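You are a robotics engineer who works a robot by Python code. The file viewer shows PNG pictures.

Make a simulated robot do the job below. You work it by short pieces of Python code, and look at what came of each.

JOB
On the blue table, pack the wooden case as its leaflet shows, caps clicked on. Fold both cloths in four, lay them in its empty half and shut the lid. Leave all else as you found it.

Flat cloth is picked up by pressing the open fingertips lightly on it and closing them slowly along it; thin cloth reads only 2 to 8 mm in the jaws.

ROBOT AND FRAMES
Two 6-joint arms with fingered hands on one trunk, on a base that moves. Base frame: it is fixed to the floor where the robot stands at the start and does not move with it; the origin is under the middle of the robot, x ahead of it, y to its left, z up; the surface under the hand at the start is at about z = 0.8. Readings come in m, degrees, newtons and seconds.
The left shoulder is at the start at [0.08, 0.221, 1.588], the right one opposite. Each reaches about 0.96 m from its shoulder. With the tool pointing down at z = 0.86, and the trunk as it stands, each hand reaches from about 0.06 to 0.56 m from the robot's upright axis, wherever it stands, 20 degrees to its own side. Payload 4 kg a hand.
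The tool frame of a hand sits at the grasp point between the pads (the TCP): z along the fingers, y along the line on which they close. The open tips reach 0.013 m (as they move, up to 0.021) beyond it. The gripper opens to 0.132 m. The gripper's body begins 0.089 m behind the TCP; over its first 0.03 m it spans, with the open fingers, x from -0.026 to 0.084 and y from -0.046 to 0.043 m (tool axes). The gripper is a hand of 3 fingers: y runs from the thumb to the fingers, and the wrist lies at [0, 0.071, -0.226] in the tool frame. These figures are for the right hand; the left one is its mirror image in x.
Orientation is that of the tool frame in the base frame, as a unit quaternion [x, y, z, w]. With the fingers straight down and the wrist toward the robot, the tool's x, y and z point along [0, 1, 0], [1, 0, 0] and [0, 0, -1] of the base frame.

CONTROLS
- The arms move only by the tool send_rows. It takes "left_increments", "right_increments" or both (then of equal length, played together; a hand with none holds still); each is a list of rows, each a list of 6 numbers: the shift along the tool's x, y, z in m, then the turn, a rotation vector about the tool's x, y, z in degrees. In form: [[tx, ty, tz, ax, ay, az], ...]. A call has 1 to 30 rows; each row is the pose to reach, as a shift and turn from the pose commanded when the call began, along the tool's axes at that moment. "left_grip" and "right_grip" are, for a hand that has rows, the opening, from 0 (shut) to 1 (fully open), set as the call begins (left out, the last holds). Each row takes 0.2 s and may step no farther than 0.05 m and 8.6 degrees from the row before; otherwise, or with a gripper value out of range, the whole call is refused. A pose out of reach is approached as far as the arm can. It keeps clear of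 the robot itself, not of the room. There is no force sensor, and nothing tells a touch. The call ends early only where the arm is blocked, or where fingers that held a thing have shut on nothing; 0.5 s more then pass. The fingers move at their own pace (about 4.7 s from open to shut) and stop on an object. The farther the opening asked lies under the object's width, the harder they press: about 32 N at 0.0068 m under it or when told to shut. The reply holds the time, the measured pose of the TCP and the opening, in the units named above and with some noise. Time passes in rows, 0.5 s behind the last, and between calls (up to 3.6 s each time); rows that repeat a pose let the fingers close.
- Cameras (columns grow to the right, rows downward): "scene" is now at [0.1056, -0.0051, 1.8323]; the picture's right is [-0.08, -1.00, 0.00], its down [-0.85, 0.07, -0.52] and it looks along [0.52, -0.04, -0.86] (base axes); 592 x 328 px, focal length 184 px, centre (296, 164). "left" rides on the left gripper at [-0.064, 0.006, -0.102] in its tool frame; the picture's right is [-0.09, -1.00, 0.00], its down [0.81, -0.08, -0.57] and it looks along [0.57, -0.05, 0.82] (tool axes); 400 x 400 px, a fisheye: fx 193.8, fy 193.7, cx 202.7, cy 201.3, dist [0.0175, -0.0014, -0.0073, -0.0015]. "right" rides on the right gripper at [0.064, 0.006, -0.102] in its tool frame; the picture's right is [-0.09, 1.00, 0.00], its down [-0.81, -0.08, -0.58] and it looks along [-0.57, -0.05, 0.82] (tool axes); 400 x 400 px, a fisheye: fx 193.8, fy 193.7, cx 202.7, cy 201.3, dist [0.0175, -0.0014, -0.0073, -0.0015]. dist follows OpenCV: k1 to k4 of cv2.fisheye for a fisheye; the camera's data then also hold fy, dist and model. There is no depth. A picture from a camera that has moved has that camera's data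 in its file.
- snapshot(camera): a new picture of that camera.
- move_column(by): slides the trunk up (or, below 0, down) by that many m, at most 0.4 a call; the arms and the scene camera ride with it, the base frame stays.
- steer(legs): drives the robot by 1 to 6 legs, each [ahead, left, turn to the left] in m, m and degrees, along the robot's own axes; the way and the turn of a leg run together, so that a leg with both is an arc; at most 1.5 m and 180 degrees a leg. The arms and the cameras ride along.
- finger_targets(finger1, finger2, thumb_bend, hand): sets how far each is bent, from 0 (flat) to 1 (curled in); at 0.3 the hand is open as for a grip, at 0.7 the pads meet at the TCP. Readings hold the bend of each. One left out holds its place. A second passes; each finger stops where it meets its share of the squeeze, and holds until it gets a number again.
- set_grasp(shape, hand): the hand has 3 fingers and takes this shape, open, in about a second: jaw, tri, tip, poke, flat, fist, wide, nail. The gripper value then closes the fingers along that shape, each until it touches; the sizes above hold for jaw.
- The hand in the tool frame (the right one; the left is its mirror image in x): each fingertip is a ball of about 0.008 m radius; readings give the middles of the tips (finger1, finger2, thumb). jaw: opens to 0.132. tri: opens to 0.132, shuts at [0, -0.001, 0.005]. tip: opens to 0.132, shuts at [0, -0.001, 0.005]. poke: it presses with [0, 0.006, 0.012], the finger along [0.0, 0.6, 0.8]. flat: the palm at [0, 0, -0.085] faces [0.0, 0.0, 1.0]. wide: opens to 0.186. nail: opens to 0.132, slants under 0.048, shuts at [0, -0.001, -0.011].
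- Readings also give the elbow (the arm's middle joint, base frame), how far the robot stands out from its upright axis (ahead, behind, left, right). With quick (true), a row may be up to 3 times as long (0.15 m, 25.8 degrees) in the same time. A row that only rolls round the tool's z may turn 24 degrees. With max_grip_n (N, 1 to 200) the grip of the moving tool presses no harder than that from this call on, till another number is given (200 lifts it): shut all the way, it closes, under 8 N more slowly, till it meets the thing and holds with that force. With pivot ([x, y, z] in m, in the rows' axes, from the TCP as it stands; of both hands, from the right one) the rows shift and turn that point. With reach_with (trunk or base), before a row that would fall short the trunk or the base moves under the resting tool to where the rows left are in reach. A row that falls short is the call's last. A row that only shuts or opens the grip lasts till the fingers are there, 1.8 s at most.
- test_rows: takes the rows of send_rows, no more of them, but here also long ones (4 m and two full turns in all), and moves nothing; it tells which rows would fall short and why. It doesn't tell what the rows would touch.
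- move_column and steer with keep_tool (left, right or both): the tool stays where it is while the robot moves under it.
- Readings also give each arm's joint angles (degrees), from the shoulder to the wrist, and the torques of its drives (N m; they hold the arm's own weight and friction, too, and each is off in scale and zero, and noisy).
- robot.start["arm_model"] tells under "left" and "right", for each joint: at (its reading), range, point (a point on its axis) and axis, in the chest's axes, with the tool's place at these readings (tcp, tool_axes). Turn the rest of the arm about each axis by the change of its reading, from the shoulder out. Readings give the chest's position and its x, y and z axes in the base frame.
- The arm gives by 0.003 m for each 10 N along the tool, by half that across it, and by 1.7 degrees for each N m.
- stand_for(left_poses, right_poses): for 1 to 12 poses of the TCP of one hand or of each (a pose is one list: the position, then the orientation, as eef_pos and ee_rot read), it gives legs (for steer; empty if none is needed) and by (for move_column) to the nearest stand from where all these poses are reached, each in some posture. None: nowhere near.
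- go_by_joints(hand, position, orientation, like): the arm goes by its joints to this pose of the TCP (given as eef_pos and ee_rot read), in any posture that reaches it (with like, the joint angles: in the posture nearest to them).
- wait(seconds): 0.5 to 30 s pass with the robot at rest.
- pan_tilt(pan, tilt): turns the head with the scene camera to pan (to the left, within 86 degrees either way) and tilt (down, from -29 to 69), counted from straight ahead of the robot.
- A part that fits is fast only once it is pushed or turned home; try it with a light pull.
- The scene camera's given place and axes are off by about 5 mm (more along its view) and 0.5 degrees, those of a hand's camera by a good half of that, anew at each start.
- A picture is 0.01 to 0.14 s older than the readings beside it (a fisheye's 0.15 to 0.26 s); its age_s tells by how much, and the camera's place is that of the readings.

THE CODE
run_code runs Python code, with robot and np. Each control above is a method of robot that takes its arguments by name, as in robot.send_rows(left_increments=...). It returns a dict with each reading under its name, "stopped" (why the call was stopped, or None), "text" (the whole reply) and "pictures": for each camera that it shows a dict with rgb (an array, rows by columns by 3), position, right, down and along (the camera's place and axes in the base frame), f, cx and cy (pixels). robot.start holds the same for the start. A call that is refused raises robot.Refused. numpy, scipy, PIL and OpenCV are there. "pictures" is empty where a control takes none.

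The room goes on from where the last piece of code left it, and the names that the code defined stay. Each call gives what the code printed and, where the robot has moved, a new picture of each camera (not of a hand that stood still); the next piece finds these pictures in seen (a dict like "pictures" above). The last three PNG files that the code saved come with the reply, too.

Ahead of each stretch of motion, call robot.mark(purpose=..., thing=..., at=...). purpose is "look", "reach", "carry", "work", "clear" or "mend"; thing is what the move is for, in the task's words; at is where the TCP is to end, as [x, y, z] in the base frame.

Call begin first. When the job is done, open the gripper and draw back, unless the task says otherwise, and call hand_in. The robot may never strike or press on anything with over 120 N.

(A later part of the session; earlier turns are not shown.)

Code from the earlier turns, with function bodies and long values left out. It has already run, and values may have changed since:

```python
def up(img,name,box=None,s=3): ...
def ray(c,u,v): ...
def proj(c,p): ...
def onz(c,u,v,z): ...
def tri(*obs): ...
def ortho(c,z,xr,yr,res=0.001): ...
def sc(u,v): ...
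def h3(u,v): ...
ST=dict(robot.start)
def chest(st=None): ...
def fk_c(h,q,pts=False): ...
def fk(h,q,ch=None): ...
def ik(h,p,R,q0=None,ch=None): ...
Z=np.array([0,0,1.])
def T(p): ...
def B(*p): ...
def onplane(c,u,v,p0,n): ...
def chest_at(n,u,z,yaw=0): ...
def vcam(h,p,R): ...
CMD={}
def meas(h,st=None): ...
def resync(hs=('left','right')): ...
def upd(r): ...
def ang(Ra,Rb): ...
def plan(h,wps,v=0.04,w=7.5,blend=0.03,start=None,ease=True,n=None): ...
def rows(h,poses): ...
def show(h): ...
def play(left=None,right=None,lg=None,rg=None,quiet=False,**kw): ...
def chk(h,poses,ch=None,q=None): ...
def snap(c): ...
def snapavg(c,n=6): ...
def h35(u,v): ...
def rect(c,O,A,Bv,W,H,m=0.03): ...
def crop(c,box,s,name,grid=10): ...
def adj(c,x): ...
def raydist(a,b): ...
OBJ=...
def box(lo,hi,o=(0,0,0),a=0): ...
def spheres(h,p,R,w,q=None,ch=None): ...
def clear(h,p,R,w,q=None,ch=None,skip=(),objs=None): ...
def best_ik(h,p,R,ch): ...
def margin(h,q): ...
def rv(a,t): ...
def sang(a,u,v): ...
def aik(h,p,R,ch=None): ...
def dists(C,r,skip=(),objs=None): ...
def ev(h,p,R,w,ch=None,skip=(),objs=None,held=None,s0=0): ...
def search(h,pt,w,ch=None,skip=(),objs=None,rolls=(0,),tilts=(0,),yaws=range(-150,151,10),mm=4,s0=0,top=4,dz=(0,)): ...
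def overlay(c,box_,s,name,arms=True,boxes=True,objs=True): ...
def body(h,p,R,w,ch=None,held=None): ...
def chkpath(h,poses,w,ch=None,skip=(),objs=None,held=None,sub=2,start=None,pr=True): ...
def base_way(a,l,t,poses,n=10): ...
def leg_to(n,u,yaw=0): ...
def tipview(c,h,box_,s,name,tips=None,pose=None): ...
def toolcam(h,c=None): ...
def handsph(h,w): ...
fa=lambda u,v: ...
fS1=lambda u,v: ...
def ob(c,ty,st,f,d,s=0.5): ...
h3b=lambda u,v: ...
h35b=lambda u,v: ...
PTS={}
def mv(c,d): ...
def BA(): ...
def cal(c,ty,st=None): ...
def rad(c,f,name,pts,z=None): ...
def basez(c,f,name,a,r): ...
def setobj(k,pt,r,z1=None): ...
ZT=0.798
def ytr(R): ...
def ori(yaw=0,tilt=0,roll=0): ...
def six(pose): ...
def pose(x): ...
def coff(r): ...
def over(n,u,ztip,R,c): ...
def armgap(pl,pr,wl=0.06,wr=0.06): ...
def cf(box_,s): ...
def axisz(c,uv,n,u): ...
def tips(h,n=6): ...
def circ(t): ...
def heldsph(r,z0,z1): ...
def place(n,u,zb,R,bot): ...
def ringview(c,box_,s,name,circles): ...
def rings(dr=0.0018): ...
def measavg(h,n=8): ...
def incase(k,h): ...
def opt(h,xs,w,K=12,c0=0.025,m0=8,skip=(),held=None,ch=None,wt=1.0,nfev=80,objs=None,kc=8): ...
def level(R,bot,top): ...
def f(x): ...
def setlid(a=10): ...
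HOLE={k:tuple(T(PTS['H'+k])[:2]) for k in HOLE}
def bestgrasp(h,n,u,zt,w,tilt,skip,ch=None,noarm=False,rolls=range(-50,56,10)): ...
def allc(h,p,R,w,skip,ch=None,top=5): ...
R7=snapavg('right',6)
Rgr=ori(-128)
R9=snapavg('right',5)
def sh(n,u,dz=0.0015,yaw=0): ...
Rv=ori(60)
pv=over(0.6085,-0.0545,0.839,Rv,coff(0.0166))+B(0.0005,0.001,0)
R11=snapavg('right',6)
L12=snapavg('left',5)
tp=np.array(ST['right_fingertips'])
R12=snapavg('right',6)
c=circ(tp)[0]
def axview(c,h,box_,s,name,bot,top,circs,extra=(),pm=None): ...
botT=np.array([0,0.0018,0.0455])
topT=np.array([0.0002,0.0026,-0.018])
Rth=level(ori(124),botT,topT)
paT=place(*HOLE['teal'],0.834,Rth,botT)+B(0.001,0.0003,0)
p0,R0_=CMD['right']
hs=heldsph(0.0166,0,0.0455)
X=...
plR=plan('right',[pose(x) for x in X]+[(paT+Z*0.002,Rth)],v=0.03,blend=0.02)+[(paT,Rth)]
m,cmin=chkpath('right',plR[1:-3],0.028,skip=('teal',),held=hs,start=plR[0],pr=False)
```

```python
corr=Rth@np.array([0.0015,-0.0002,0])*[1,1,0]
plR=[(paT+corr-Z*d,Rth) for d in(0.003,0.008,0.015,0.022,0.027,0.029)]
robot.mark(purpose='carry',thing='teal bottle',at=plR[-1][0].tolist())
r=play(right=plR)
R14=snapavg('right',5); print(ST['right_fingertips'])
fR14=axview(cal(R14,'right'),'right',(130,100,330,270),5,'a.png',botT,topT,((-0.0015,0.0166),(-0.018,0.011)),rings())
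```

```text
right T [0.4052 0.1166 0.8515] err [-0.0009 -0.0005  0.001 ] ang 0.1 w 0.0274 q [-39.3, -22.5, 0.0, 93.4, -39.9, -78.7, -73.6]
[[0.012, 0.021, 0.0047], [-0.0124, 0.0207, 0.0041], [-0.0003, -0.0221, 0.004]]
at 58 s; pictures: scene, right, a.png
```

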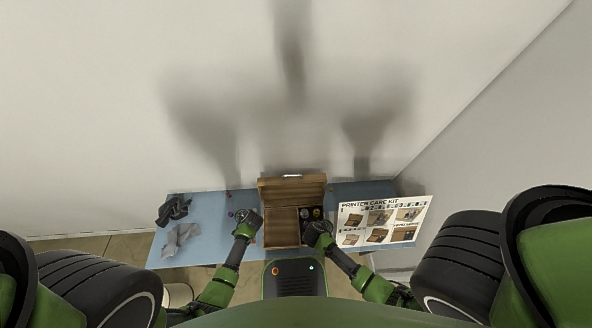

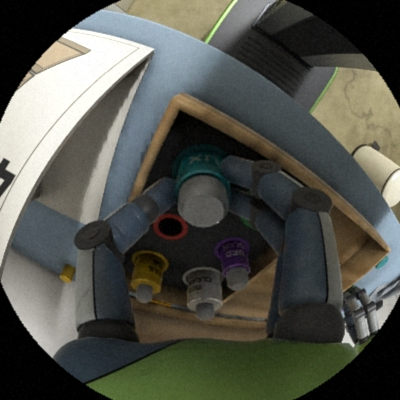

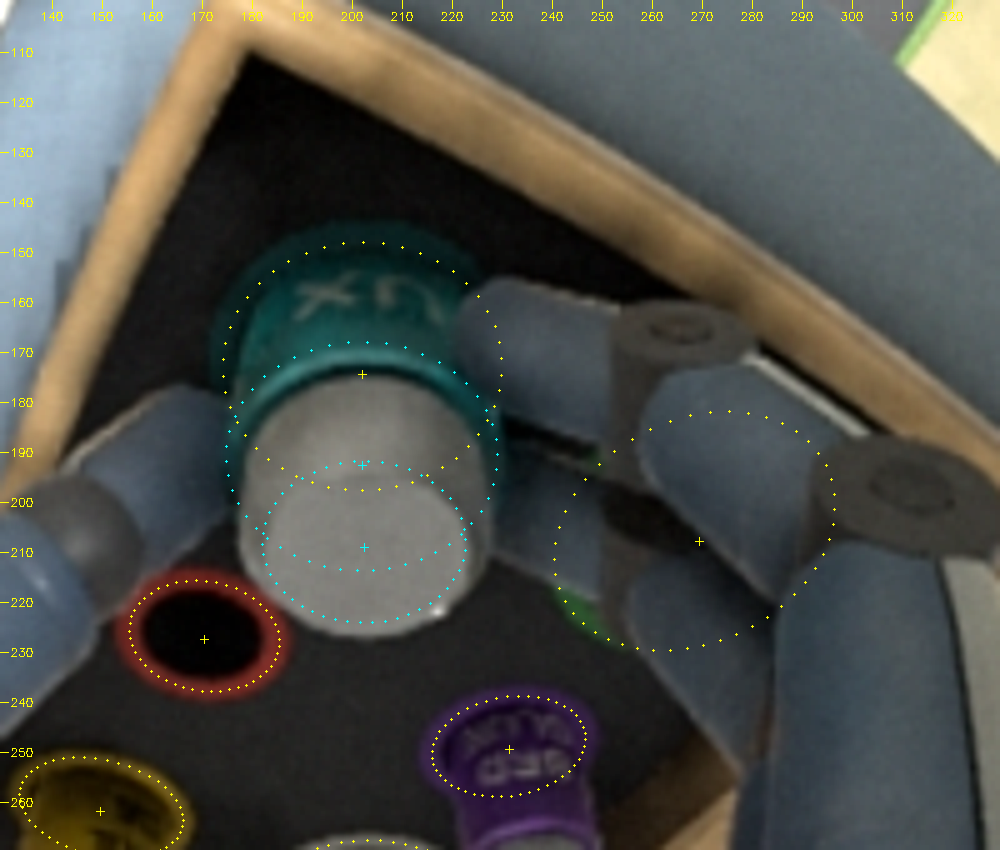

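```python
incase('teal',0.064)
ob(R9,'right',1,cf((100,100),5),dict(ycap=(264,803)),0.6); ob(R7,'right',1,cf((100,80),5),dict(ycap=(218,771)),1.0)
import io,contextlib
def BAq(*names):
    s=io.StringIO()
    with contextlib.redirect_stdout(s): BA()
    for l in s.getvalue().splitlines():
        if l.split()[0] in names+('rms','large'): print(l)
BAq('ycap')
OBJ['yellowcap']=[*T(PTS['ycap'])[:2],0.0108,ZT,T(PTS['ycap'])[2]]
n,u=OBJ['yellowcap'][:2]
for tilt in(5,8,10,12,15,18):
    def sc1(x):
        R=ori(x[0],tilt,x[1]); p=over(n,u,0.819,R,0.002); q,ex,C,r=body('right',p,R,0.032); return dists(C,r,('yellowcap','table'))[0].min()
    y,ro=max([(y,ro) for y in range(60,150,3) for ro in range(-20,12,2)],key=sc1); R=ori(y,tilt,ro)
    print(tilt,y,ro,allc('right',over(n,u,0.819,R,0.002),R,0.032,('yellowcap',),top=4))
    print('    place',search('right',(*HOLE['yellow'],0.88),0.022,None,('yellow',),rolls=(ro,),tilts=(tilt,),yaws=range(70,171,5),dz=(0,0.025),top=3))
```

```text
rms 0.45 {'left': array([-0.0024, -0.0023,  0.0007, -0.0043, -0.0013,  0.0016]), 'right': array([ 0.0021,  0.0004, -0.0001, -0.0044,  0.0038,  0.0004]), 'scene': array([ 0.0022, -0.0002,  0.0026,  0.0018,  0.007 ,  0.001 ])} {0: array([-0.0003,  0.0002,  0.0016])}
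ycap [0.6574 0.0127 0.8287] [1.1 0.9 2. ]
large [('left', 1, 'wtop', [-0.5, 1.4]), ('scene', 1, 'ytop', [0.1, -0.8])]
5 141 -6 ([('lidr', 39, 0), ('lidt', 39, 0), ('wall', 18, 1), ('leaf', 42, 3)], array([   3.,    9.,    0.,   57.,  -27.,  -38., -124.]))
    place [(20, 'white', 8, 'm24', (95, 5, -6)), (20, 'white', 1, 'm21', (90, 5, -6)), (19, 'white', 8, 'm27', (100, 5, -6))]
8 132 -8 ([('lidr', 39, 5), ('lidt', 39, 5), ('leaf', 42, 7), ('wall', 18, 8)], array([   4.,   10.,    0.,   56.,  -27.,  -41., -116.]))
    place [(18, 'leaf', 35, 'm33', (105, 8, -8)), (17, 'white', 1, 'm16', (75, 8, -8)), (16, 'white', 1, 'm14', (70, 8, -8))]
10 129 -8 ([('table', 14, 8), ('lidr', 39, 9), ('lidt', 39, 9), ('wall', 18, 9)], array([   4.,   11.,    0.,   55.,  -25.,  -43., -115.]))
    place [(16, 'leaf', 28, 'm15', (70, 10, -8)), (14, 'leaf', 35, 'm34', (105, 10, -8)), (14, 'leaf', 35, 'm31', (100, 10, -8))]
12 123 -8 ([('table', 14, 7), ('lidr', 39, 12), ('lidt', 39, 12), ('leaf', 43, 12)], array([   5.,   12.,    0.,   54.,  -25.,  -46., -109.]))
    place [(12, 'leaf', 28, 'm17', (70, 12, -8)), (11, 'leaf', 35, 'm29', (95, 12, -8)), (10, 'leaf', 35, 'm35', (105, 12, -8))]
15 114 -8 ([('table', 14, 6), ('leaf', 43, 16), ('lidr', 39, 17), ('lidt', 39, 17)], array([   5.,   13.,    0.,   53.,  -25.,  -50., -102.]))
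    place [(7, 'leaf', 28, 'm20', (70, 15, -8)), (5, 'leaf', 35, 'm36', (105, 15, -8)), (5, 'leaf', 35, 'm34', (100, 15, -8))]
18 105 -6 ([('table', 14, 5), ('wall', 21, 21), ('lidr', 39, 22), ('lidt', 39, 22)], array([  6.,  15.,   0.,  50., -23., -55., -96.]))
    place [(4, 'lidr', 18, 'm47', (140, 18, -6)), (4, 'leaf', 36, 'm35', (105, 18, -6)), (4, 'leaf', 34, 'm46', (135, 18, -6))]
at 58 s; pictures: none, as the robot has not moved
```

```python
Ryc=ori(125,11.5,-8); pyc=over(*OBJ['yellowcap'][:2],0.8205,Ryc,0.002); preyc=pyc+Z*0.03
for d in(0.03,0.015,0): print(allc('right',pyc+Z*d,Ryc,0.036,(),top=5)[0])
p0,R0_=CMD['right']
X=opt('right',[six((p0+Z*0.03,R0_)),[0.46,0.12,0.91,118,-3,0],[0.52,0.08,0.91,110,-15,3],[0.55,0.03,0.87,105,-20,7],[0.59,-0.02,0.86,115,-6,0],six((preyc,Ryc))],0.036,K=14,c0=0.02,wt=1.0,nfev=150); print(X.round(3))
plR=[(p0,R0_)]+plan('right',[pose(x) for x in X],v=0.035,blend=0.02)
chkpath('right',plR,0.036)
m,cmin=chkpath('right',plR[4:],0.036,start=plR[3],pr=False)
tp=np.array(ST['left_fingertips']); print(circ(tp))
botG=np.array([0.0003,0.0015,0.0485]); topG=np.array([0.0003,0.0022,-0.002]); hs=heldsph(0.022,-0.002,0.0485)
Rgh=ori(-127); paG=place(*HOLE['green'],0.834,Rgh,botG)+B(-0.0003,0.0003,0); p1=CMD['left'][0]
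plL=plan('left',[(p1+Z*0.066,Rgr),(paG+Z*0.03,Rgh),(paG+Z*0.002,Rgh)],blend=0.022)+[(paG,Rgh)]
chkpath('left',plL,0.04,skip=('green',),held=hs)
for k in(2,4,6,8,10):
    a=[CMD['left']]*k+plL; b=plR; n=max(len(a),len(b)); print(k,min([armgap(a[min(i,len(a)-1)],b[min(i,len(b)-1)],0.04,0.036) for i in range(n)]))
```

```text
[('wall', 21, 12), ('yellowcap', 14, 15), ('lidr', 39, 20), ('lidt', 39, 20), ('lidp', 11, 26)]
[('yellowcap', 14, 9), ('wall', 21, 12), ('lidr', 39, 14), ('lidt', 39, 14), ('leaf', 43, 19)]
[('yellowcap', 7, 7), ('table', 14, 9), ('lidr', 39, 11), ('lidt', 39, 11), ('wall', 21, 12)]
[[  0.406   0.117   0.88  123.999   0.722   0.18 ]
 [  0.426   0.125   0.922 121.033  -2.331   2.923]
 [  0.447   0.121   0.94  117.431  -6.202   4.914]
 [  0.468   0.11    0.942 113.625 -10.479   6.425]
 [  0.489   0.095   0.935 109.981 -14.844   7.585]
 [  0.509   0.078   0.923 106.886 -18.99    8.404]
 [  0.527   0.061   0.908 104.84  -22.541   8.779]
 [  0.541   0.045   0.89  104.588 -24.958   8.477]
 [  0.549   0.031   0.875 107.185 -25.272   7.054]
 [  0.557   0.018   0.87  111.691 -22.259   4.735]
 [  0.565   0.008   0.876 115.241 -16.894   2.78 ]
 [  0.578   0.002   0.886 117.665 -10.39    1.362]
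 [  0.594  -0.      0.89  119.862  -3.811  -0.603]
 [  0.614   0.001   0.884 121.808   2.082  -3.015]
 [  0.636   0.004   0.871 123.56    7.207  -5.609]
 [  0.658   0.01    0.855 125.     11.5    -8.   ]]
right 17 rows: m36/0crigh m34/1teal m27/4teal m20/18leaf m14/20leaf m12/22leaf m12/27leaf m12/18yello m16/18yello m22/13leaf m31/16leaf m39/17lidr m46/17lidr m50/16leaf m55/20lidr m58/17lidr m57/11wall
(array([-0.001 , -0.0004]), np.float64(0.01972188977340612))
left 13 rows: m48/2table m46/29table m40/32 m35/12cleft m29/11cleft m24/29cleft m20/54 m17/34 m14/13div m12/12div m13/14foam m15/1foam m16/0foam
2 -0.014
4 0.011
6 0.026
8 0.026
10 0.026
at 58 s; pictures: none, as the robot has not moved
```

```python
robot.mark(purpose='carry',thing='green jar',at=(paG-Z*0.029).tolist())
r=play(left=[CMD['left']]*7+plL,right=plR,rg=0.036/0.132)
L13=snapavg('left',6); R15=snapavg('right',6); print(ST['left_fingertips'])
fL13=axview(cal(L13,'left'),'left',(110,100,300,270),7,'a.png',botG,topG,((0.0485,0.022),(-0.002,0.022)),rings())
overlay(cal(R15,'right'),(120,100,300,260),5,'b.png',arms=False,boxes=False)
```

```text
left T [0.405  0.187  0.8822] err [-0.0001 -0.0001 -0.0003] ang 0.1 w 0.037 q [-67.2, 3.2, 0.0, 75.1, -34.4, -99.1, -59.3]
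right T [0.6573 0.0093 0.8551] err [-0.0012 -0.0007  0.0004] ang 0.1 w 0.0363 q [4.8, 7.6, 0.0, 66.2, -22.5, -52.0, -115.4]
[[-0.0122, 0.0256, 0.0057], [0.0119, 0.0259, 0.0044], [0.0, -0.027, 0.0043]]
at 64 s; pictures: scene, right, left, a.png, b.png
```

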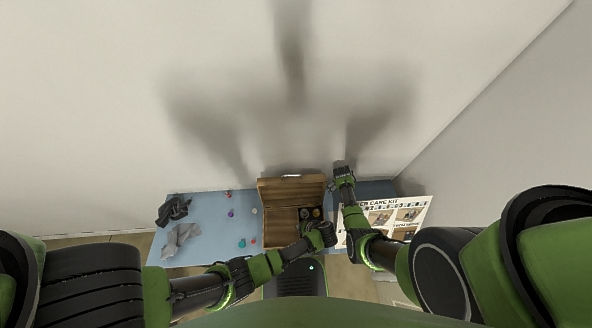

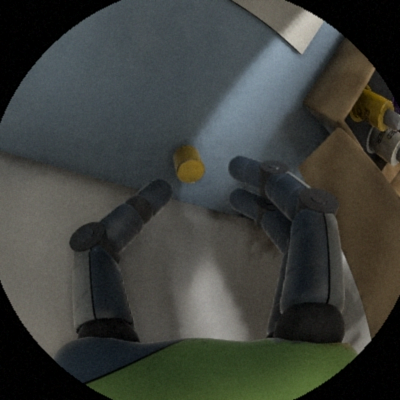

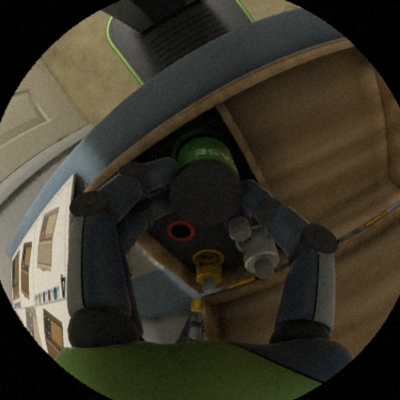

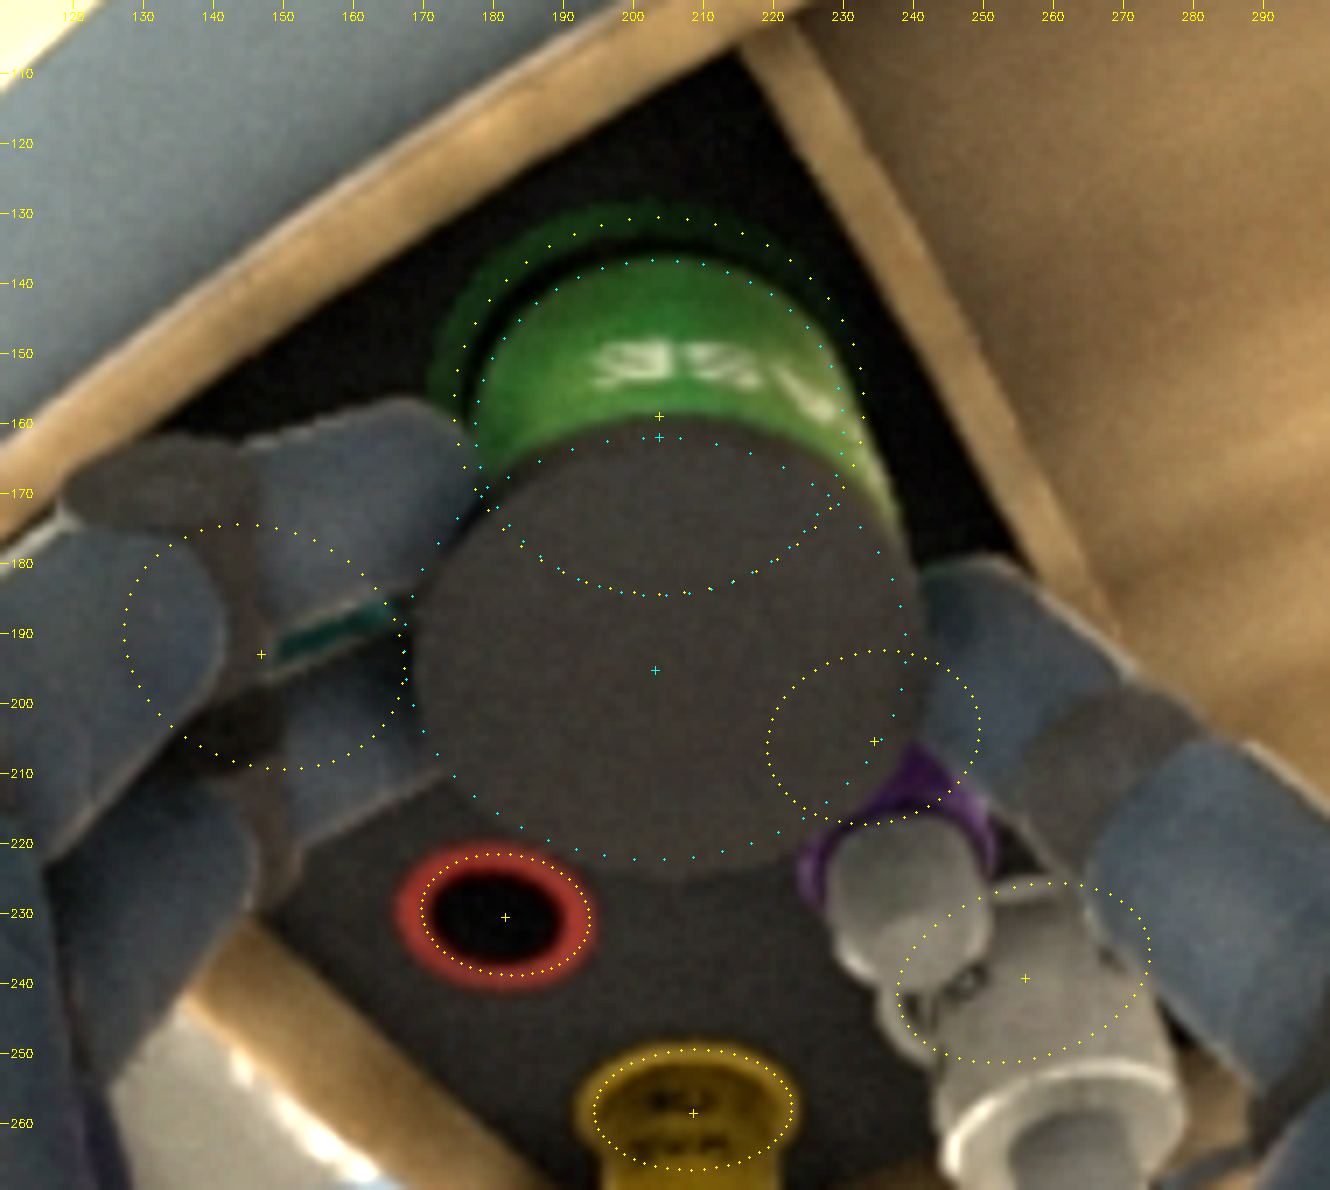

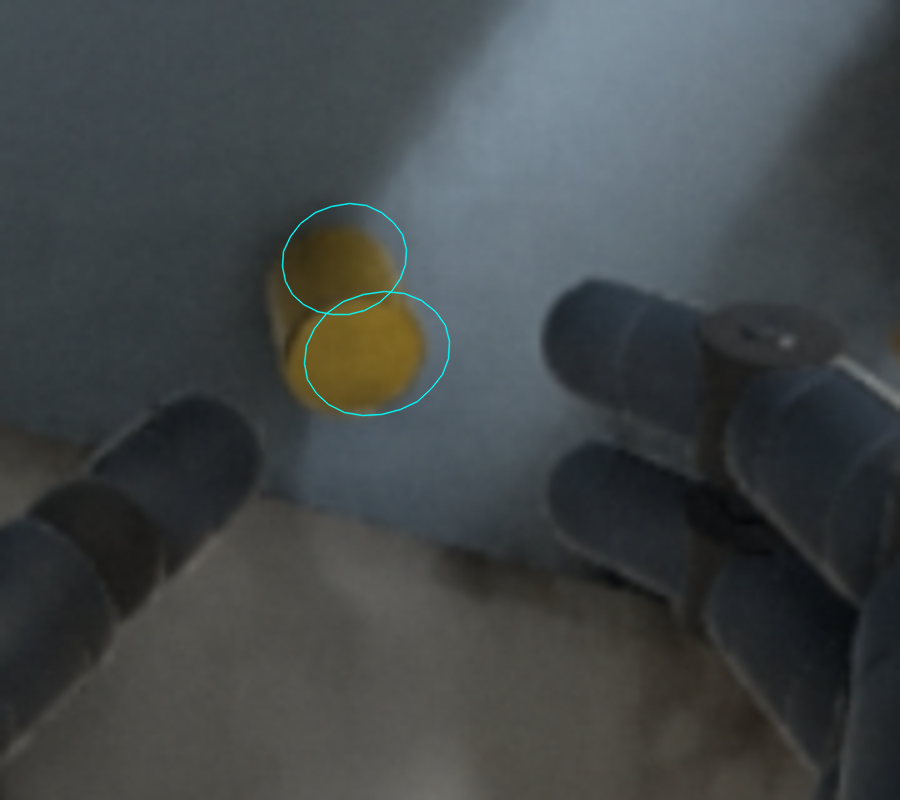

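```python
corr=Rgh@np.array([0.0003,0.002,0])
plL=[(paG+corr-Z*d,Rgh) for d in(0.003,0.008,0.015,0.022,0.026,0.0275)]
robot.mark(purpose='carry',thing='green jar',at=plL[-1][0].tolist())
r=play(left=plL)
L14=snapavg('left',5); R16=snapavg('right',6); print(ST['left_fingertips'])
axview(cal(L14,'left'),'left',(110,100,300,270),5,'a.png',botG,topG,((-0.002,0.022),),rings())
overlay(cal(R16,'right'),(120,100,300,260),5,'b.png',arms=False,boxes=False)
incase('green',0.051)
setobj('red','rtop',0.0098)
print(search('left',(*OBJ['red'][:2],0.848),0.03,None,('red',),rolls=(0,4,8,12),yaws=range(-150,-60,5),dz=(0,0.06),top=8))
print(search('left',(*HOLE['red'],0.855),0.02,None,('red',),rolls=(0,4,8,12),yaws=range(-170,-60,5),dz=(0,0.03,0.06),top=8))
```

```text
left T [0.4042 0.1854 0.8548] err [ 0.0001  0.0001 -0.0002] ang 0.1 w 0.037 q [-67.4, 5.0, 0.0, 68.0, -34.0, -94.9, -56.2]
[[-0.0122, 0.0256, 0.0057], [0.0119, 0.0259, 0.0044], [0.0, -0.027, 0.0043]]
[(31, 'wall', 18, 'm56', (-105, 0, 12)), (30, 'wall', 0, 'm53', (-100, 0, 12)), (28, 'wall', 27, 'm49', (-100, 0, 8)), (28, 'wall', 0, 'm49', (-95, 0, 12)), (28, 'wall', 0, 'm46', (-95, 0, 8)), (27, 'wall', 18, 'm59', (-110, 0, 12)), (26, 'wall', 0, 'm46', (-90, 0, 12)), (26, 'wall', 0, 'm43', (-90, 0, 8))]
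[(8, 'cright', 7, 'm6', (-95, 0, 12)), (8, 'cright', 0, 'm8', (-100, 0, 12)), (8, 'cright', 0, 'm6', (-95, 0, 8)), (7, 'cright', 7, 'm5', (-90, 0, 12)), (7, 'cright', 0, 'm7', (-100, 0, 8)), (7, 'cright', 0, 'm10', (-105, 0, 12)), (6, 'cright', 0, 'm9', (-105, 0, 8)), (6, 'cright', 0, 'm8', (-105, 0, 4))]
at 66 s; pictures: scene, left, a.png, b.png
```

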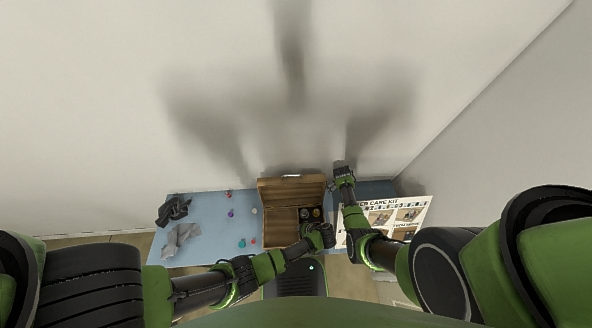

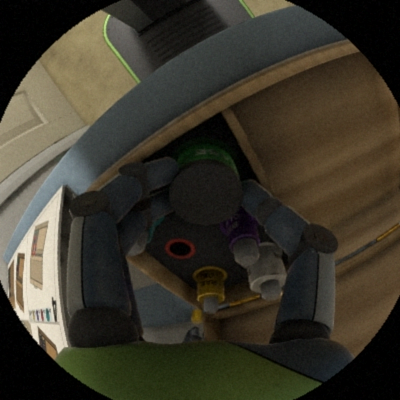

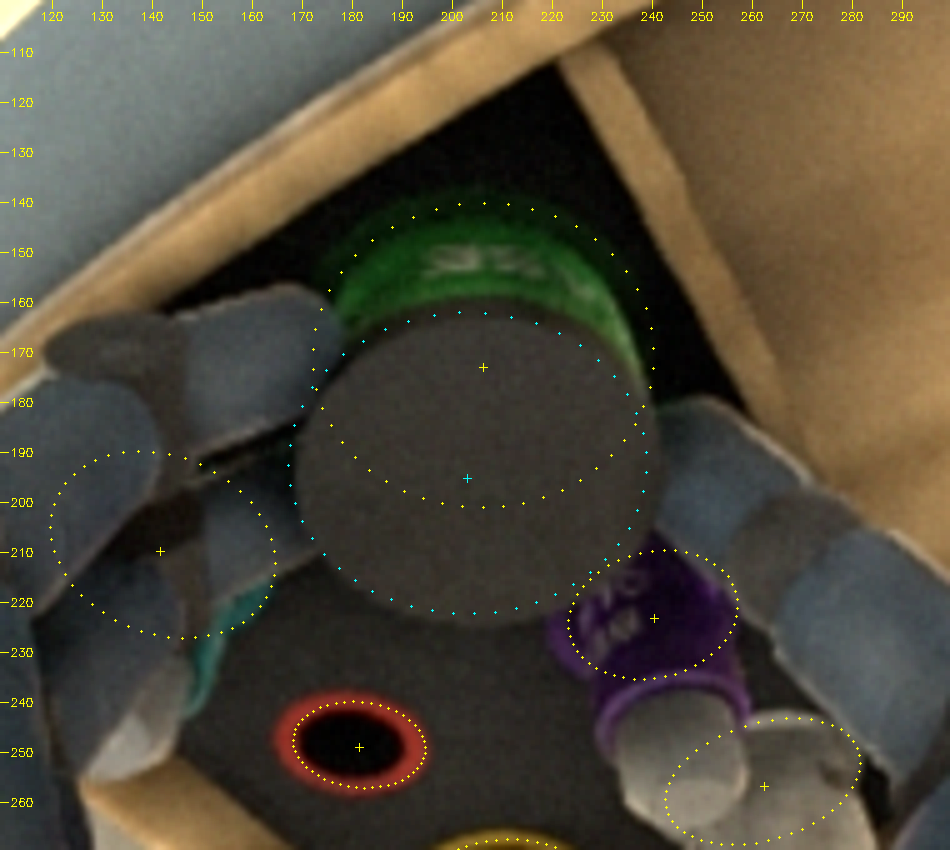

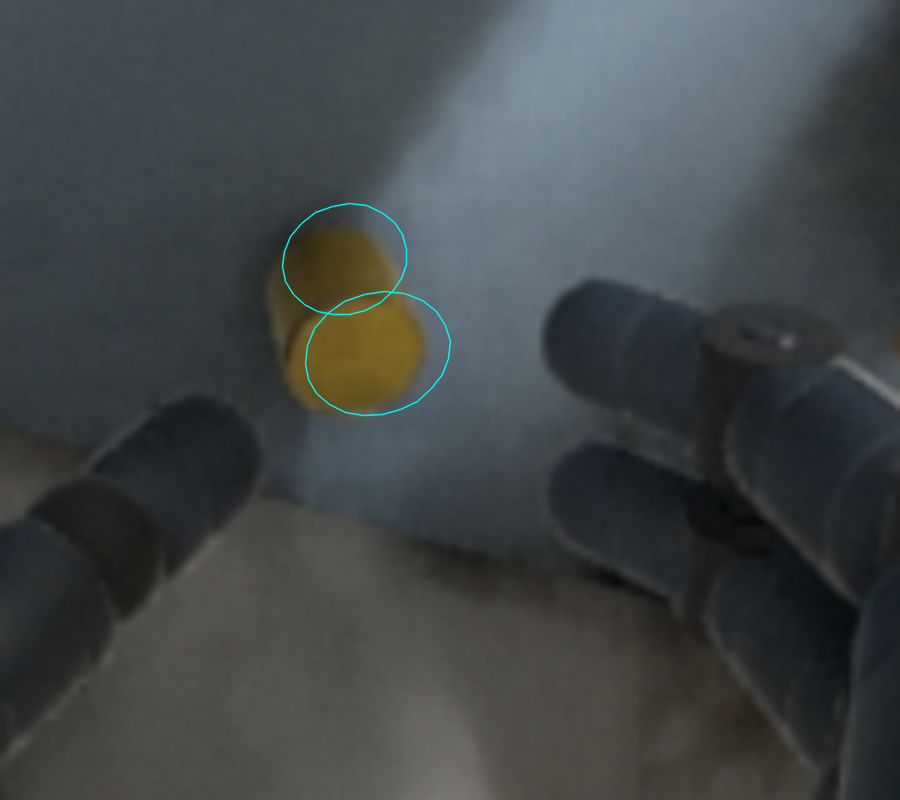

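```python
for y in(-95,-105,-115,-125,-135,-145):
    R=ori(y); print(y,allc('left',over(*OBJ['red'][:2],0.845,R,0.002),R,0.032,('red',),top=2)[0],[ev('left',B(*HOLE['red'],z),R,0.02,None,('red',))[:3] for z in(0.857,0.89,0.93)],[armgap((B(*HOLE['red'],z),R),CMD['right'],0.02,0.036) for z in(0.857,0.89,0.93)])
print(OBJ['red'])
for y in(-105,-125,-135,-145,-155):
    R=ori(y); print('tealcap',y,[ev('left',B(*HOLE['teal'],z),R,0.034,None,('teal',))[:3] for z in(0.868,0.90)],[armgap((B(*HOLE['teal'],z),R),CMD['right'],0.03,0.036) for z in(0.868,0.90)])
```

```text
-95 [('wall', 39, 9), ('table', 0, 39)] [(20.3, -0.0136, 'leaf'), (10.6, 0.0035, 'leaf'), (2.3, 0.0109, 'leaf')] [-0.017, -0.039, -0.058]
-105 [('wall', 27, 11), ('table', 0, 39)] [(21.5, -0.0039, 'leaf'), (13.1, 0.0101, 'leaf'), (5.4, 0.011, 'leaf')] [-0.016, -0.039, -0.061]
-115 [('wall', 27, 7), ('table', 0, 39)] [(23.7, 0.0039, 'leaf'), (16.3, 0.0149, 'leaf'), (9.2, 0.0093, 'leaf')] [-0.014, -0.036, -0.055]
-125 [('wall', 27, 3), ('table', 0, 39)] [(26.8, 0.0057, 'cright'), (20.2, 0.0161, 'leaf'), (13.6, 0.0111, 'leaf')] [-0.014, -0.035, -0.052]
-135 [('wall', 18, -3), ('table', 0, 39)] [(30.8, 0.0061, 'cright'), (24.7, 0.0163, 'leaf'), (18.5, 0.0148, 'leaf')] [-0.01, -0.029, -0.046]
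-145 [('wall', 18, -9), ('table', 0, 39)] [(35.4, 0.0052, 'teal'), (29.8, 0.0185, 'teal'), (23.9, 0.0206, 'leaf')] [-0.004, -0.02, -0.037]
[np.float64(0.6653498593366834), np.float64(0.6107367887068781), 0.0098, 0.798, np.float64(0.8673547096392437)]
tealcap -105 [(12.5, 0.0075, 'leaf'), (6.0, 0.015, 'leaf')] [-0.023, -0.049]
tealcap -125 [(18.9, 0.0117, 'cright'), (13.2, 0.0243, 'leaf')] [-0.019, -0.039]
tealcap -135 [(23.0, 0.0121, 'cright'), (17.8, 0.0288, 'leaf')] [-0.012, -0.029]
tealcap -145 [(27.8, 0.0128, 'cfront'), (22.8, 0.0343, 'leaf')] [-0.003, -0.019]
tealcap -155 [(33.1, 0.0126, 'cfront'), (28.4, 0.039, 'leaf')] [0.007, -0.013]
at 66 s; pictures: none, as the robot has not moved
```

```python
for y in(-165,-175,-185,-195,-205,-215,-225):
    R=ori(y); print(y,'red',[ev('left',B(*HOLE['red'],z),R,0.022,None,('red',))[:3] for z in(0.857,0.89,0.93)],[armgap((B(*HOLE['red'],z),R),CMD['right'],0.02,0.036) for z in(0.857,0.89,0.93)],aik('left',B(*HOLE['red'],0.89),R)[0].round(0))
    print('     tealcap',[ev('left',B(*HOLE['teal'],z),R,0.034,None,('teal',))[:3] for z in(0.868,0.90)],[armgap((B(*HOLE['teal'],z),R),CMD['right'],0.03,0.036) for z in(0.868,0.90)])
```

```text
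-165 red [(42.9, 0.0037, 'teal'), (41.4, 0.0191, 'teal'), (35.8, 0.0356, 'leaf')] [0.013, -0.002, -0.014] [-64.  10.   0.  68. -41. -74. -91.]
     tealcap [(35.3, 0.0128, 'cfront'), (34.4, 0.0435, 'leaf')] [0.017, -0.004]
-175 red [(43.4, 0.0056, 'yellow'), (43.4, 0.0206, 'yellow'), (42.0, 0.0385, 'leaf')] [0.023, 0.009, -0.003] [-64.   8.   0.  71. -40. -67. -99.]
     tealcap [(35.6, 0.0134, 'cfront'), (35.6, 0.0439, 'cfront')] [0.026, 0.006]
-185 red [(44.1, 0.0055, 'teal'), (44.1, 0.0206, 'yellow'), (44.2, 0.0376, 'leaf')] [0.034, 0.022, 0.009] [ -63.    6.    0.   73.  -38.  -61. -109.]
     tealcap [(36.2, 0.0134, 'cfront'), (36.2, 0.0412, 'leaf')] [0.035, 0.017]
-195 red [(45.2, 0.0036, 'teal'), (45.2, 0.0191, 'teal'), (45.2, 0.0334, 'leaf')] [0.045, 0.032, 0.02] [ -62.    4.    0.   75.  -35.  -55. -119.]
     tealcap [(37.1, 0.0128, 'cfront'), (37.1, 0.0382, 'leaf')] [0.045, 0.029]
-205 red [(45.0, 0.0034, 'teal'), (40.6, 0.018, 'teal'), (36.3, 0.0298, 'leaf')] [0.058, 0.04, 0.03] [ -60.    3.    0.   77.  -29.  -49. -131.]
     tealcap [(38.4, 0.0126, 'cfront'), (38.4, 0.0361, 'leaf')] [0.055, 0.041]
-215 red [(29.9, 0.0047, 'teal'), (26.3, 0.0178, 'teal'), (22.9, 0.0267, 'leaf')] [0.064, 0.048, 0.038] [ -59.    2.    0.   78.  -21.  -44. -146.]
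     tealcap [(38.8, 0.0128, 'cfront'), (35.2, 0.0282, 'leaf')] [0.066, 0.05]
-225 red [(11.9, 0.0076, 'teal'), (9.8, 0.0185, 'teal'), (7.9, 0.0243, 'leaf')] [0.069, 0.055, 0.042] [ -57.    1.    0.   78.  -11.  -41. -162.]
     tealcap [(23.2, 0.0119, 'green'), (20.5, 0.0206, 'leaf')] [0.071, 0.054]
at 66 s; pictures: none, as the robot has not moved
```

```python
Rr=ori(-103); prd=over(*OBJ['red'][:2],0.8445,Rr,coff(0.0098)-0.001)
p0,R0_=CMD['left']
plL=[(p0,R0_)]+plan('left',[(p0+Z*0.045,R0_),(B(0.50,0.40,0.90),ori(-115)),(prd+B(-0.012,-0.008,0.05),Rr),(prd+Z*0.032,Rr)],blend=0.03)
chkpath('left',plL,0.044); print(min(armgap(x,CMD['right'],0.044,0.036) for x in plL))
robot.mark(purpose='reach',thing='red bottle',at=prd.tolist())
r=play(left=plL,lg=0.044/0.132)
L15=snapavg('left',6); S3=snapavg('scene',6)
overlay(cal(L15,'left'),(130,110,280,250),7,'a.png',arms=False,boxes=False)
overlay(cal(S3,'scene'),(215,165,365,255),9,'b.png',arms=False,boxes=False)
```

```text
left 17 rows: m20/0green m17/0green m14/18green m14/30 m16/34 m18/50 m21/53 m24/43 m27/43 m30/42 m33/32 m36/31 m39/44 m41/36 m43/20red m46/16red m48/11wall
0.03
left T [0.666  0.6126 0.8817] err [0.0005 0.001  0.0005] ang 0.1 w 0.0429 q [7.3, 12.8, 0.0, 63.0, -41.1, -65.8, -96.5]
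at 70 s; pictures: scene, left, a.png, b.png
```

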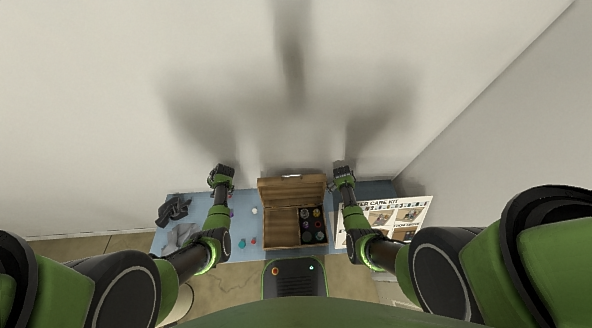

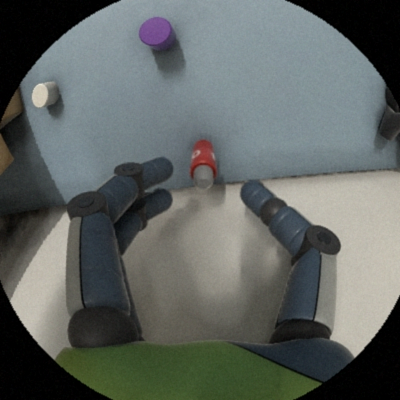

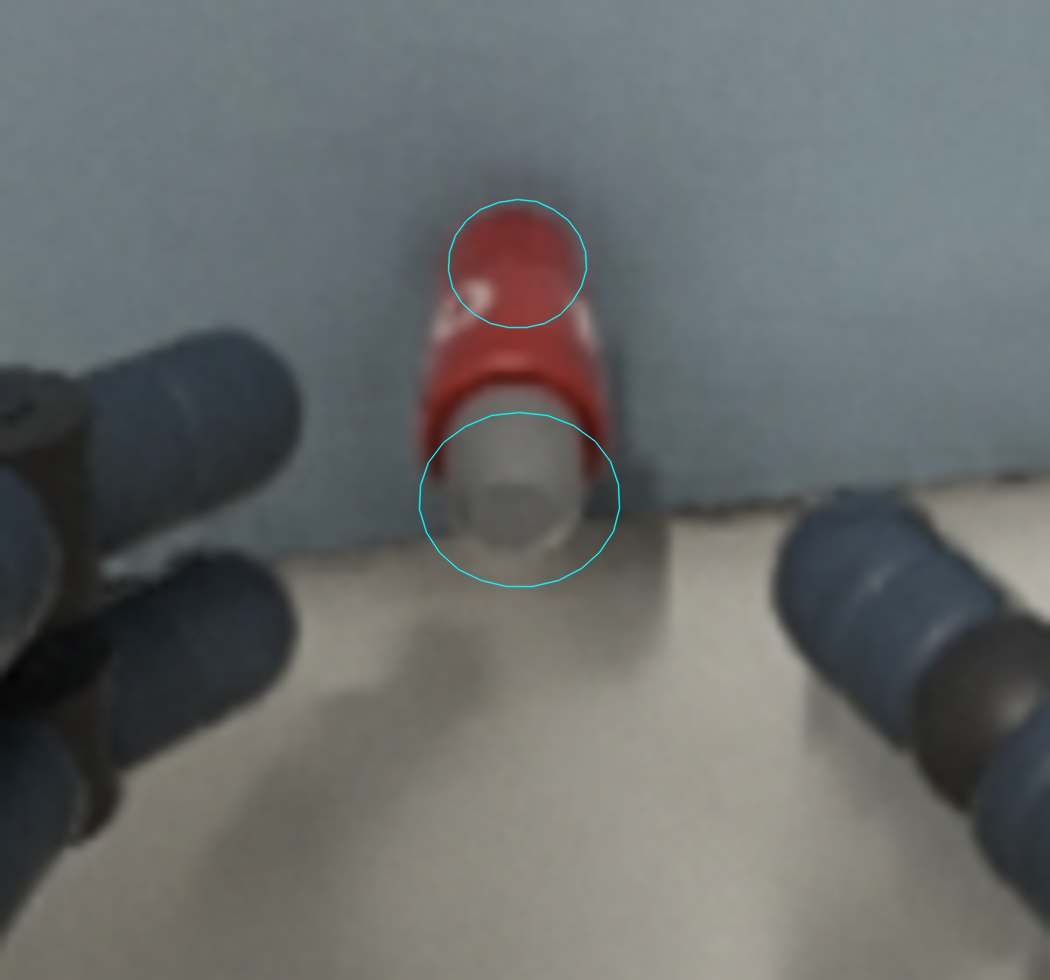

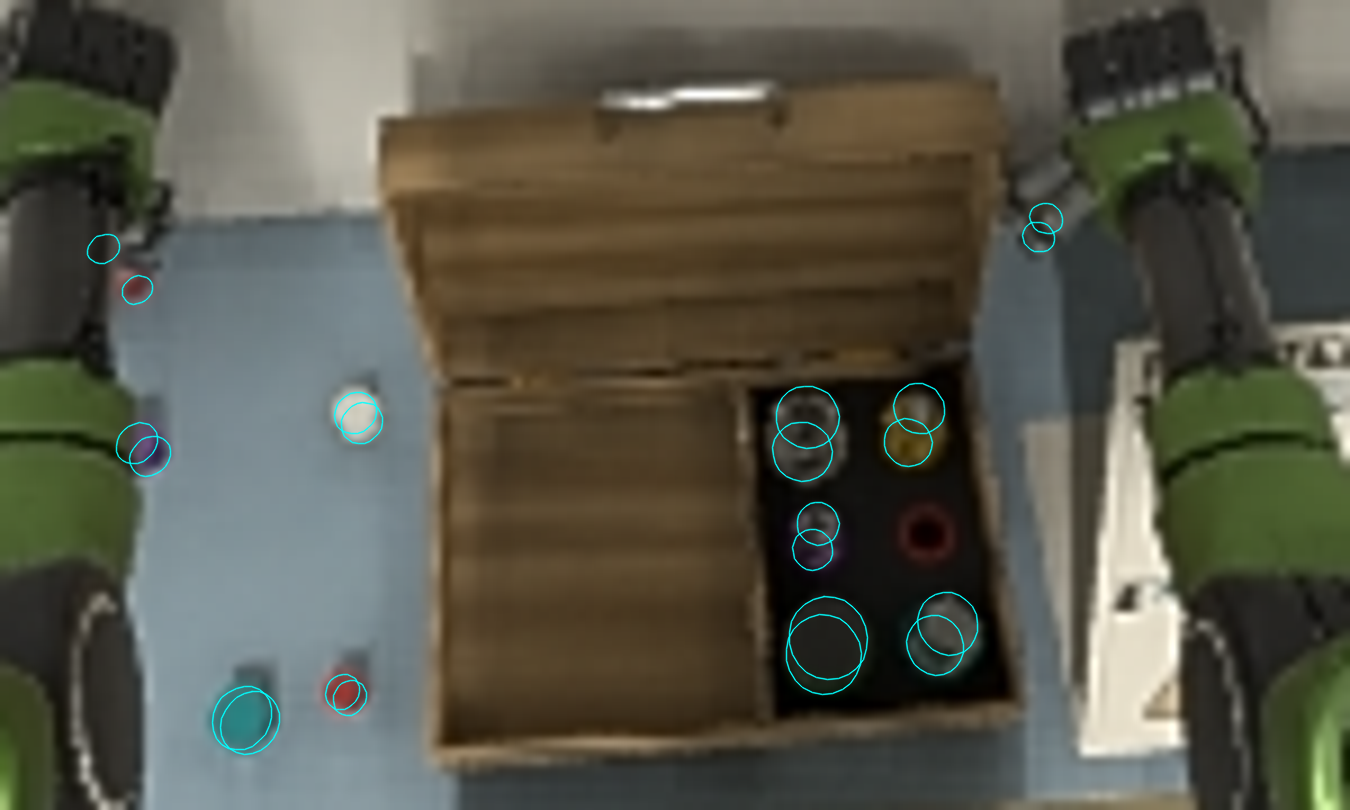

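```python
prd=prd+Rr@np.array([0.0004,0.0005,0])
robot.mark(purpose='reach',thing='red bottle',at=prd.tolist())
r=play(left=[(prd+Z*d,Rr) for d in(0.024,0.012,0.003,0)],lg=0.028/0.132,quiet=True)
if not r['stopped']: r=play(left=[CMD['left']],lg=0.0,max_grip_n=10)
tp=np.array(ST['left_fingertips']); print(tp,circ(tp))
L16=snapavg('left',6); c=circ(tp)[0]; botR=np.array([c[0],c[1],0.0505]); topR=botR*[1,1,0]+[0,0,-0.0195]
axview(cal(L16,'left'),'left',(150,130,260,240),9,'a.png',botR,topR,((0.0505,0.0096),(-0.004,0.0096),(-0.0195,0.005)))
```

```text
left T [0.6668 0.6109 0.85  ] err [ 0.0009 -0.      0.0008] ang 0.1 w 0.0132 q [7.1, 15.6, 0.0, 53.1, -43.5, -60.8, -91.1]
[[-0.0121  0.0149  0.0049]
 [ 0.0122  0.0132  0.0053]
 [ 0.0003 -0.0135  0.0025]] (array([-0.0007,  0.003 ]), np.float64(0.008491053213726878))
at 73 s; pictures: scene, left, a.png
```

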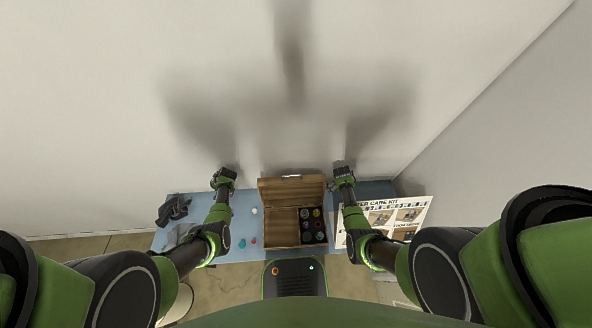

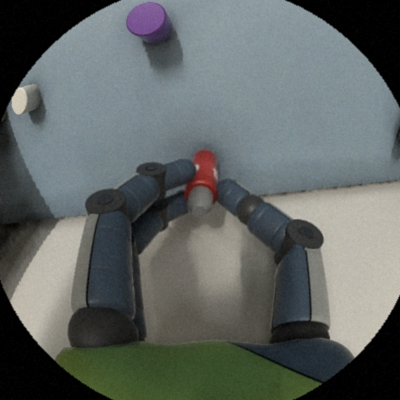

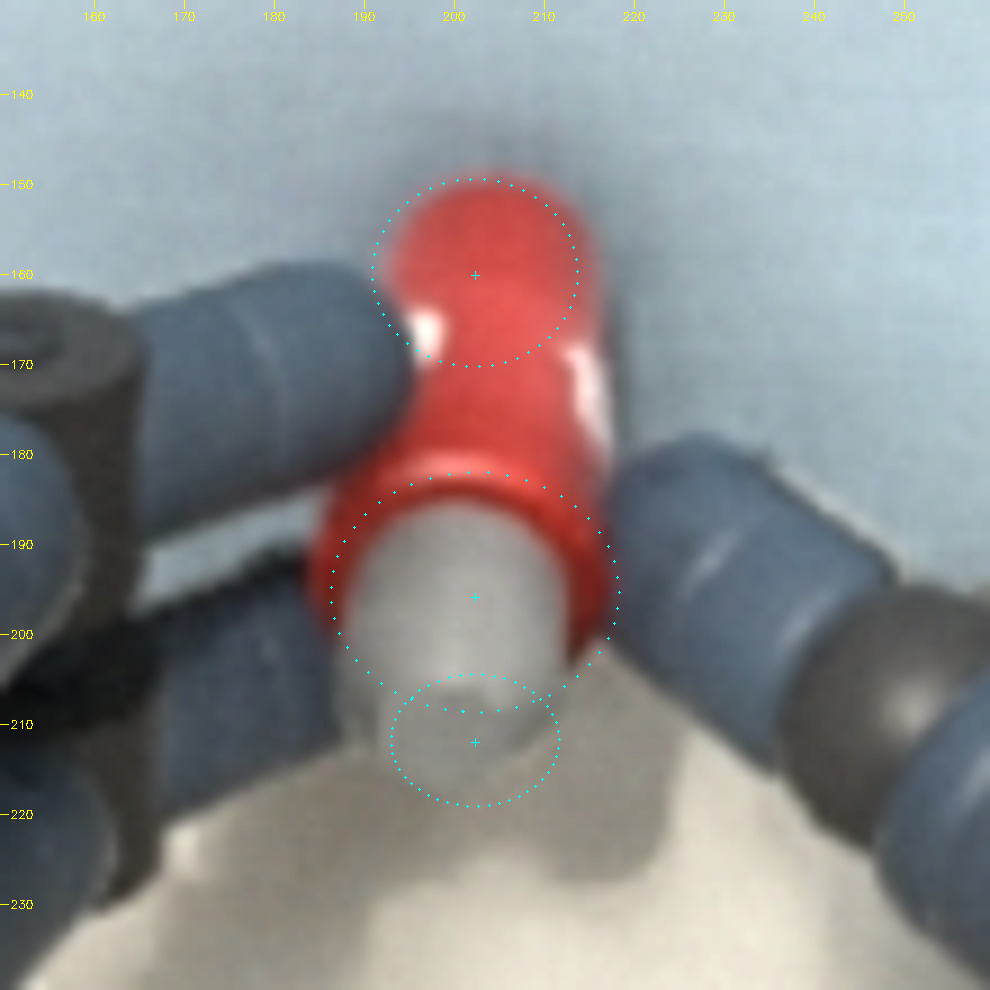

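```python
botR=np.array([-0.0007,0.0013,0.0505]); topR=np.array([-0.001,0.0045,-0.0195]); hs=heldsph(0.0096,0,0.0505)
Rrh=level(ori(-205),botR,topR); paR=place(*HOLE['red'],0.834,Rrh,botR)+B(-0.0003,-0.0005,0)
p0,R0_=CMD['left']; xe=six((paR+Z*0.035,Rrh)); xe[3]-=360
X=opt('left',[six((p0+Z*0.02+B(-0.003,0,0),R0_)),[0.54,0.47,0.92,-140,0,0],[0.47,0.30,0.935,-175,0,0],[0.45,0.18,0.94,-195,0,0],xe],0.015,K=9,c0=0.02,skip=('red',),held=hs,wt=6,nfev=100); print(X.round(3))
plL=plan('left',[pose(x) for x in X]+[(paR+Z*0.002,Rrh)],v=0.04,blend=0.02)+[(paR,Rrh)]
chkpath('left',plL,0.015,skip=('red',),held=hs); g=min(armgap(x,CMD['right'],0.02,0.036) for x in plL)
m,cmin=chkpath('left',plL[1:-3],0.015,skip=('red',),held=hs,start=plL[0],pr=False); print(m,cmin,g)
if cmin>0.008 and m>3 and g>0.02:
    robot.mark(purpose='carry',thing='red bottle',at=(paR-Z*0.029).tolist())
    r=play(left=plL)
    L17=snapavg('left',6); print(ST['left_fingertips'])
    fL17=axview(cal(L17,'left'),'left',(130,100,290,240),8,'a.png',botR,topR,((0.0505,0.0096),(-0.004,0.0096),(-0.0195,0.004)),rings())
```

```text
[[   0.663    0.611    0.869 -103.      -0.       0.   ]
 [   0.632    0.565    0.884 -110.571    0.233    0.013]
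 [   0.602    0.52     0.898 -118.291    0.467    0.024]
 [   0.573    0.473    0.911 -126.346    0.705    0.03 ]
 [   0.547    0.425    0.924 -135.006    0.948    0.028]
 [   0.526    0.376    0.934 -144.691    1.202    0.012]
 [   0.511    0.324    0.942 -155.697    1.469   -0.021]
 [   0.499    0.271    0.946 -167.499    1.746   -0.066]
 [   0.489    0.218    0.946 -179.775    2.03    -0.12 ]
 [   0.479    0.166    0.938 -192.32     2.32    -0.179]
 [   0.467    0.117    0.919 -204.994    2.617   -0.246]]
left 19 rows: m51/6table m49/21table m47/32 m46/41 m45/31 m44/26lidl m43/21lidl m42/16lidl m42/21lidl m42/46 m43/54 m44/44 m46/27white m44/17purpl m40/15purpl m36/27purpl m36/19foam m37/6foam m38/4foam
36.5 0.015 0.026
left T [0.467  0.1173 0.8843] err [ 0.0003  0.0004 -0.0001] ang 0.3 w 0.0135 q [-60.0, 4.7, 0.0, 74.2, -27.3, -49.9, -133.1]
[[-0.0121, 0.0149, 0.0049], [0.0122, 0.0132, 0.0053], [0.0003, -0.0135, 0.0025]]
at 78 s; pictures: scene, left, a.png
```

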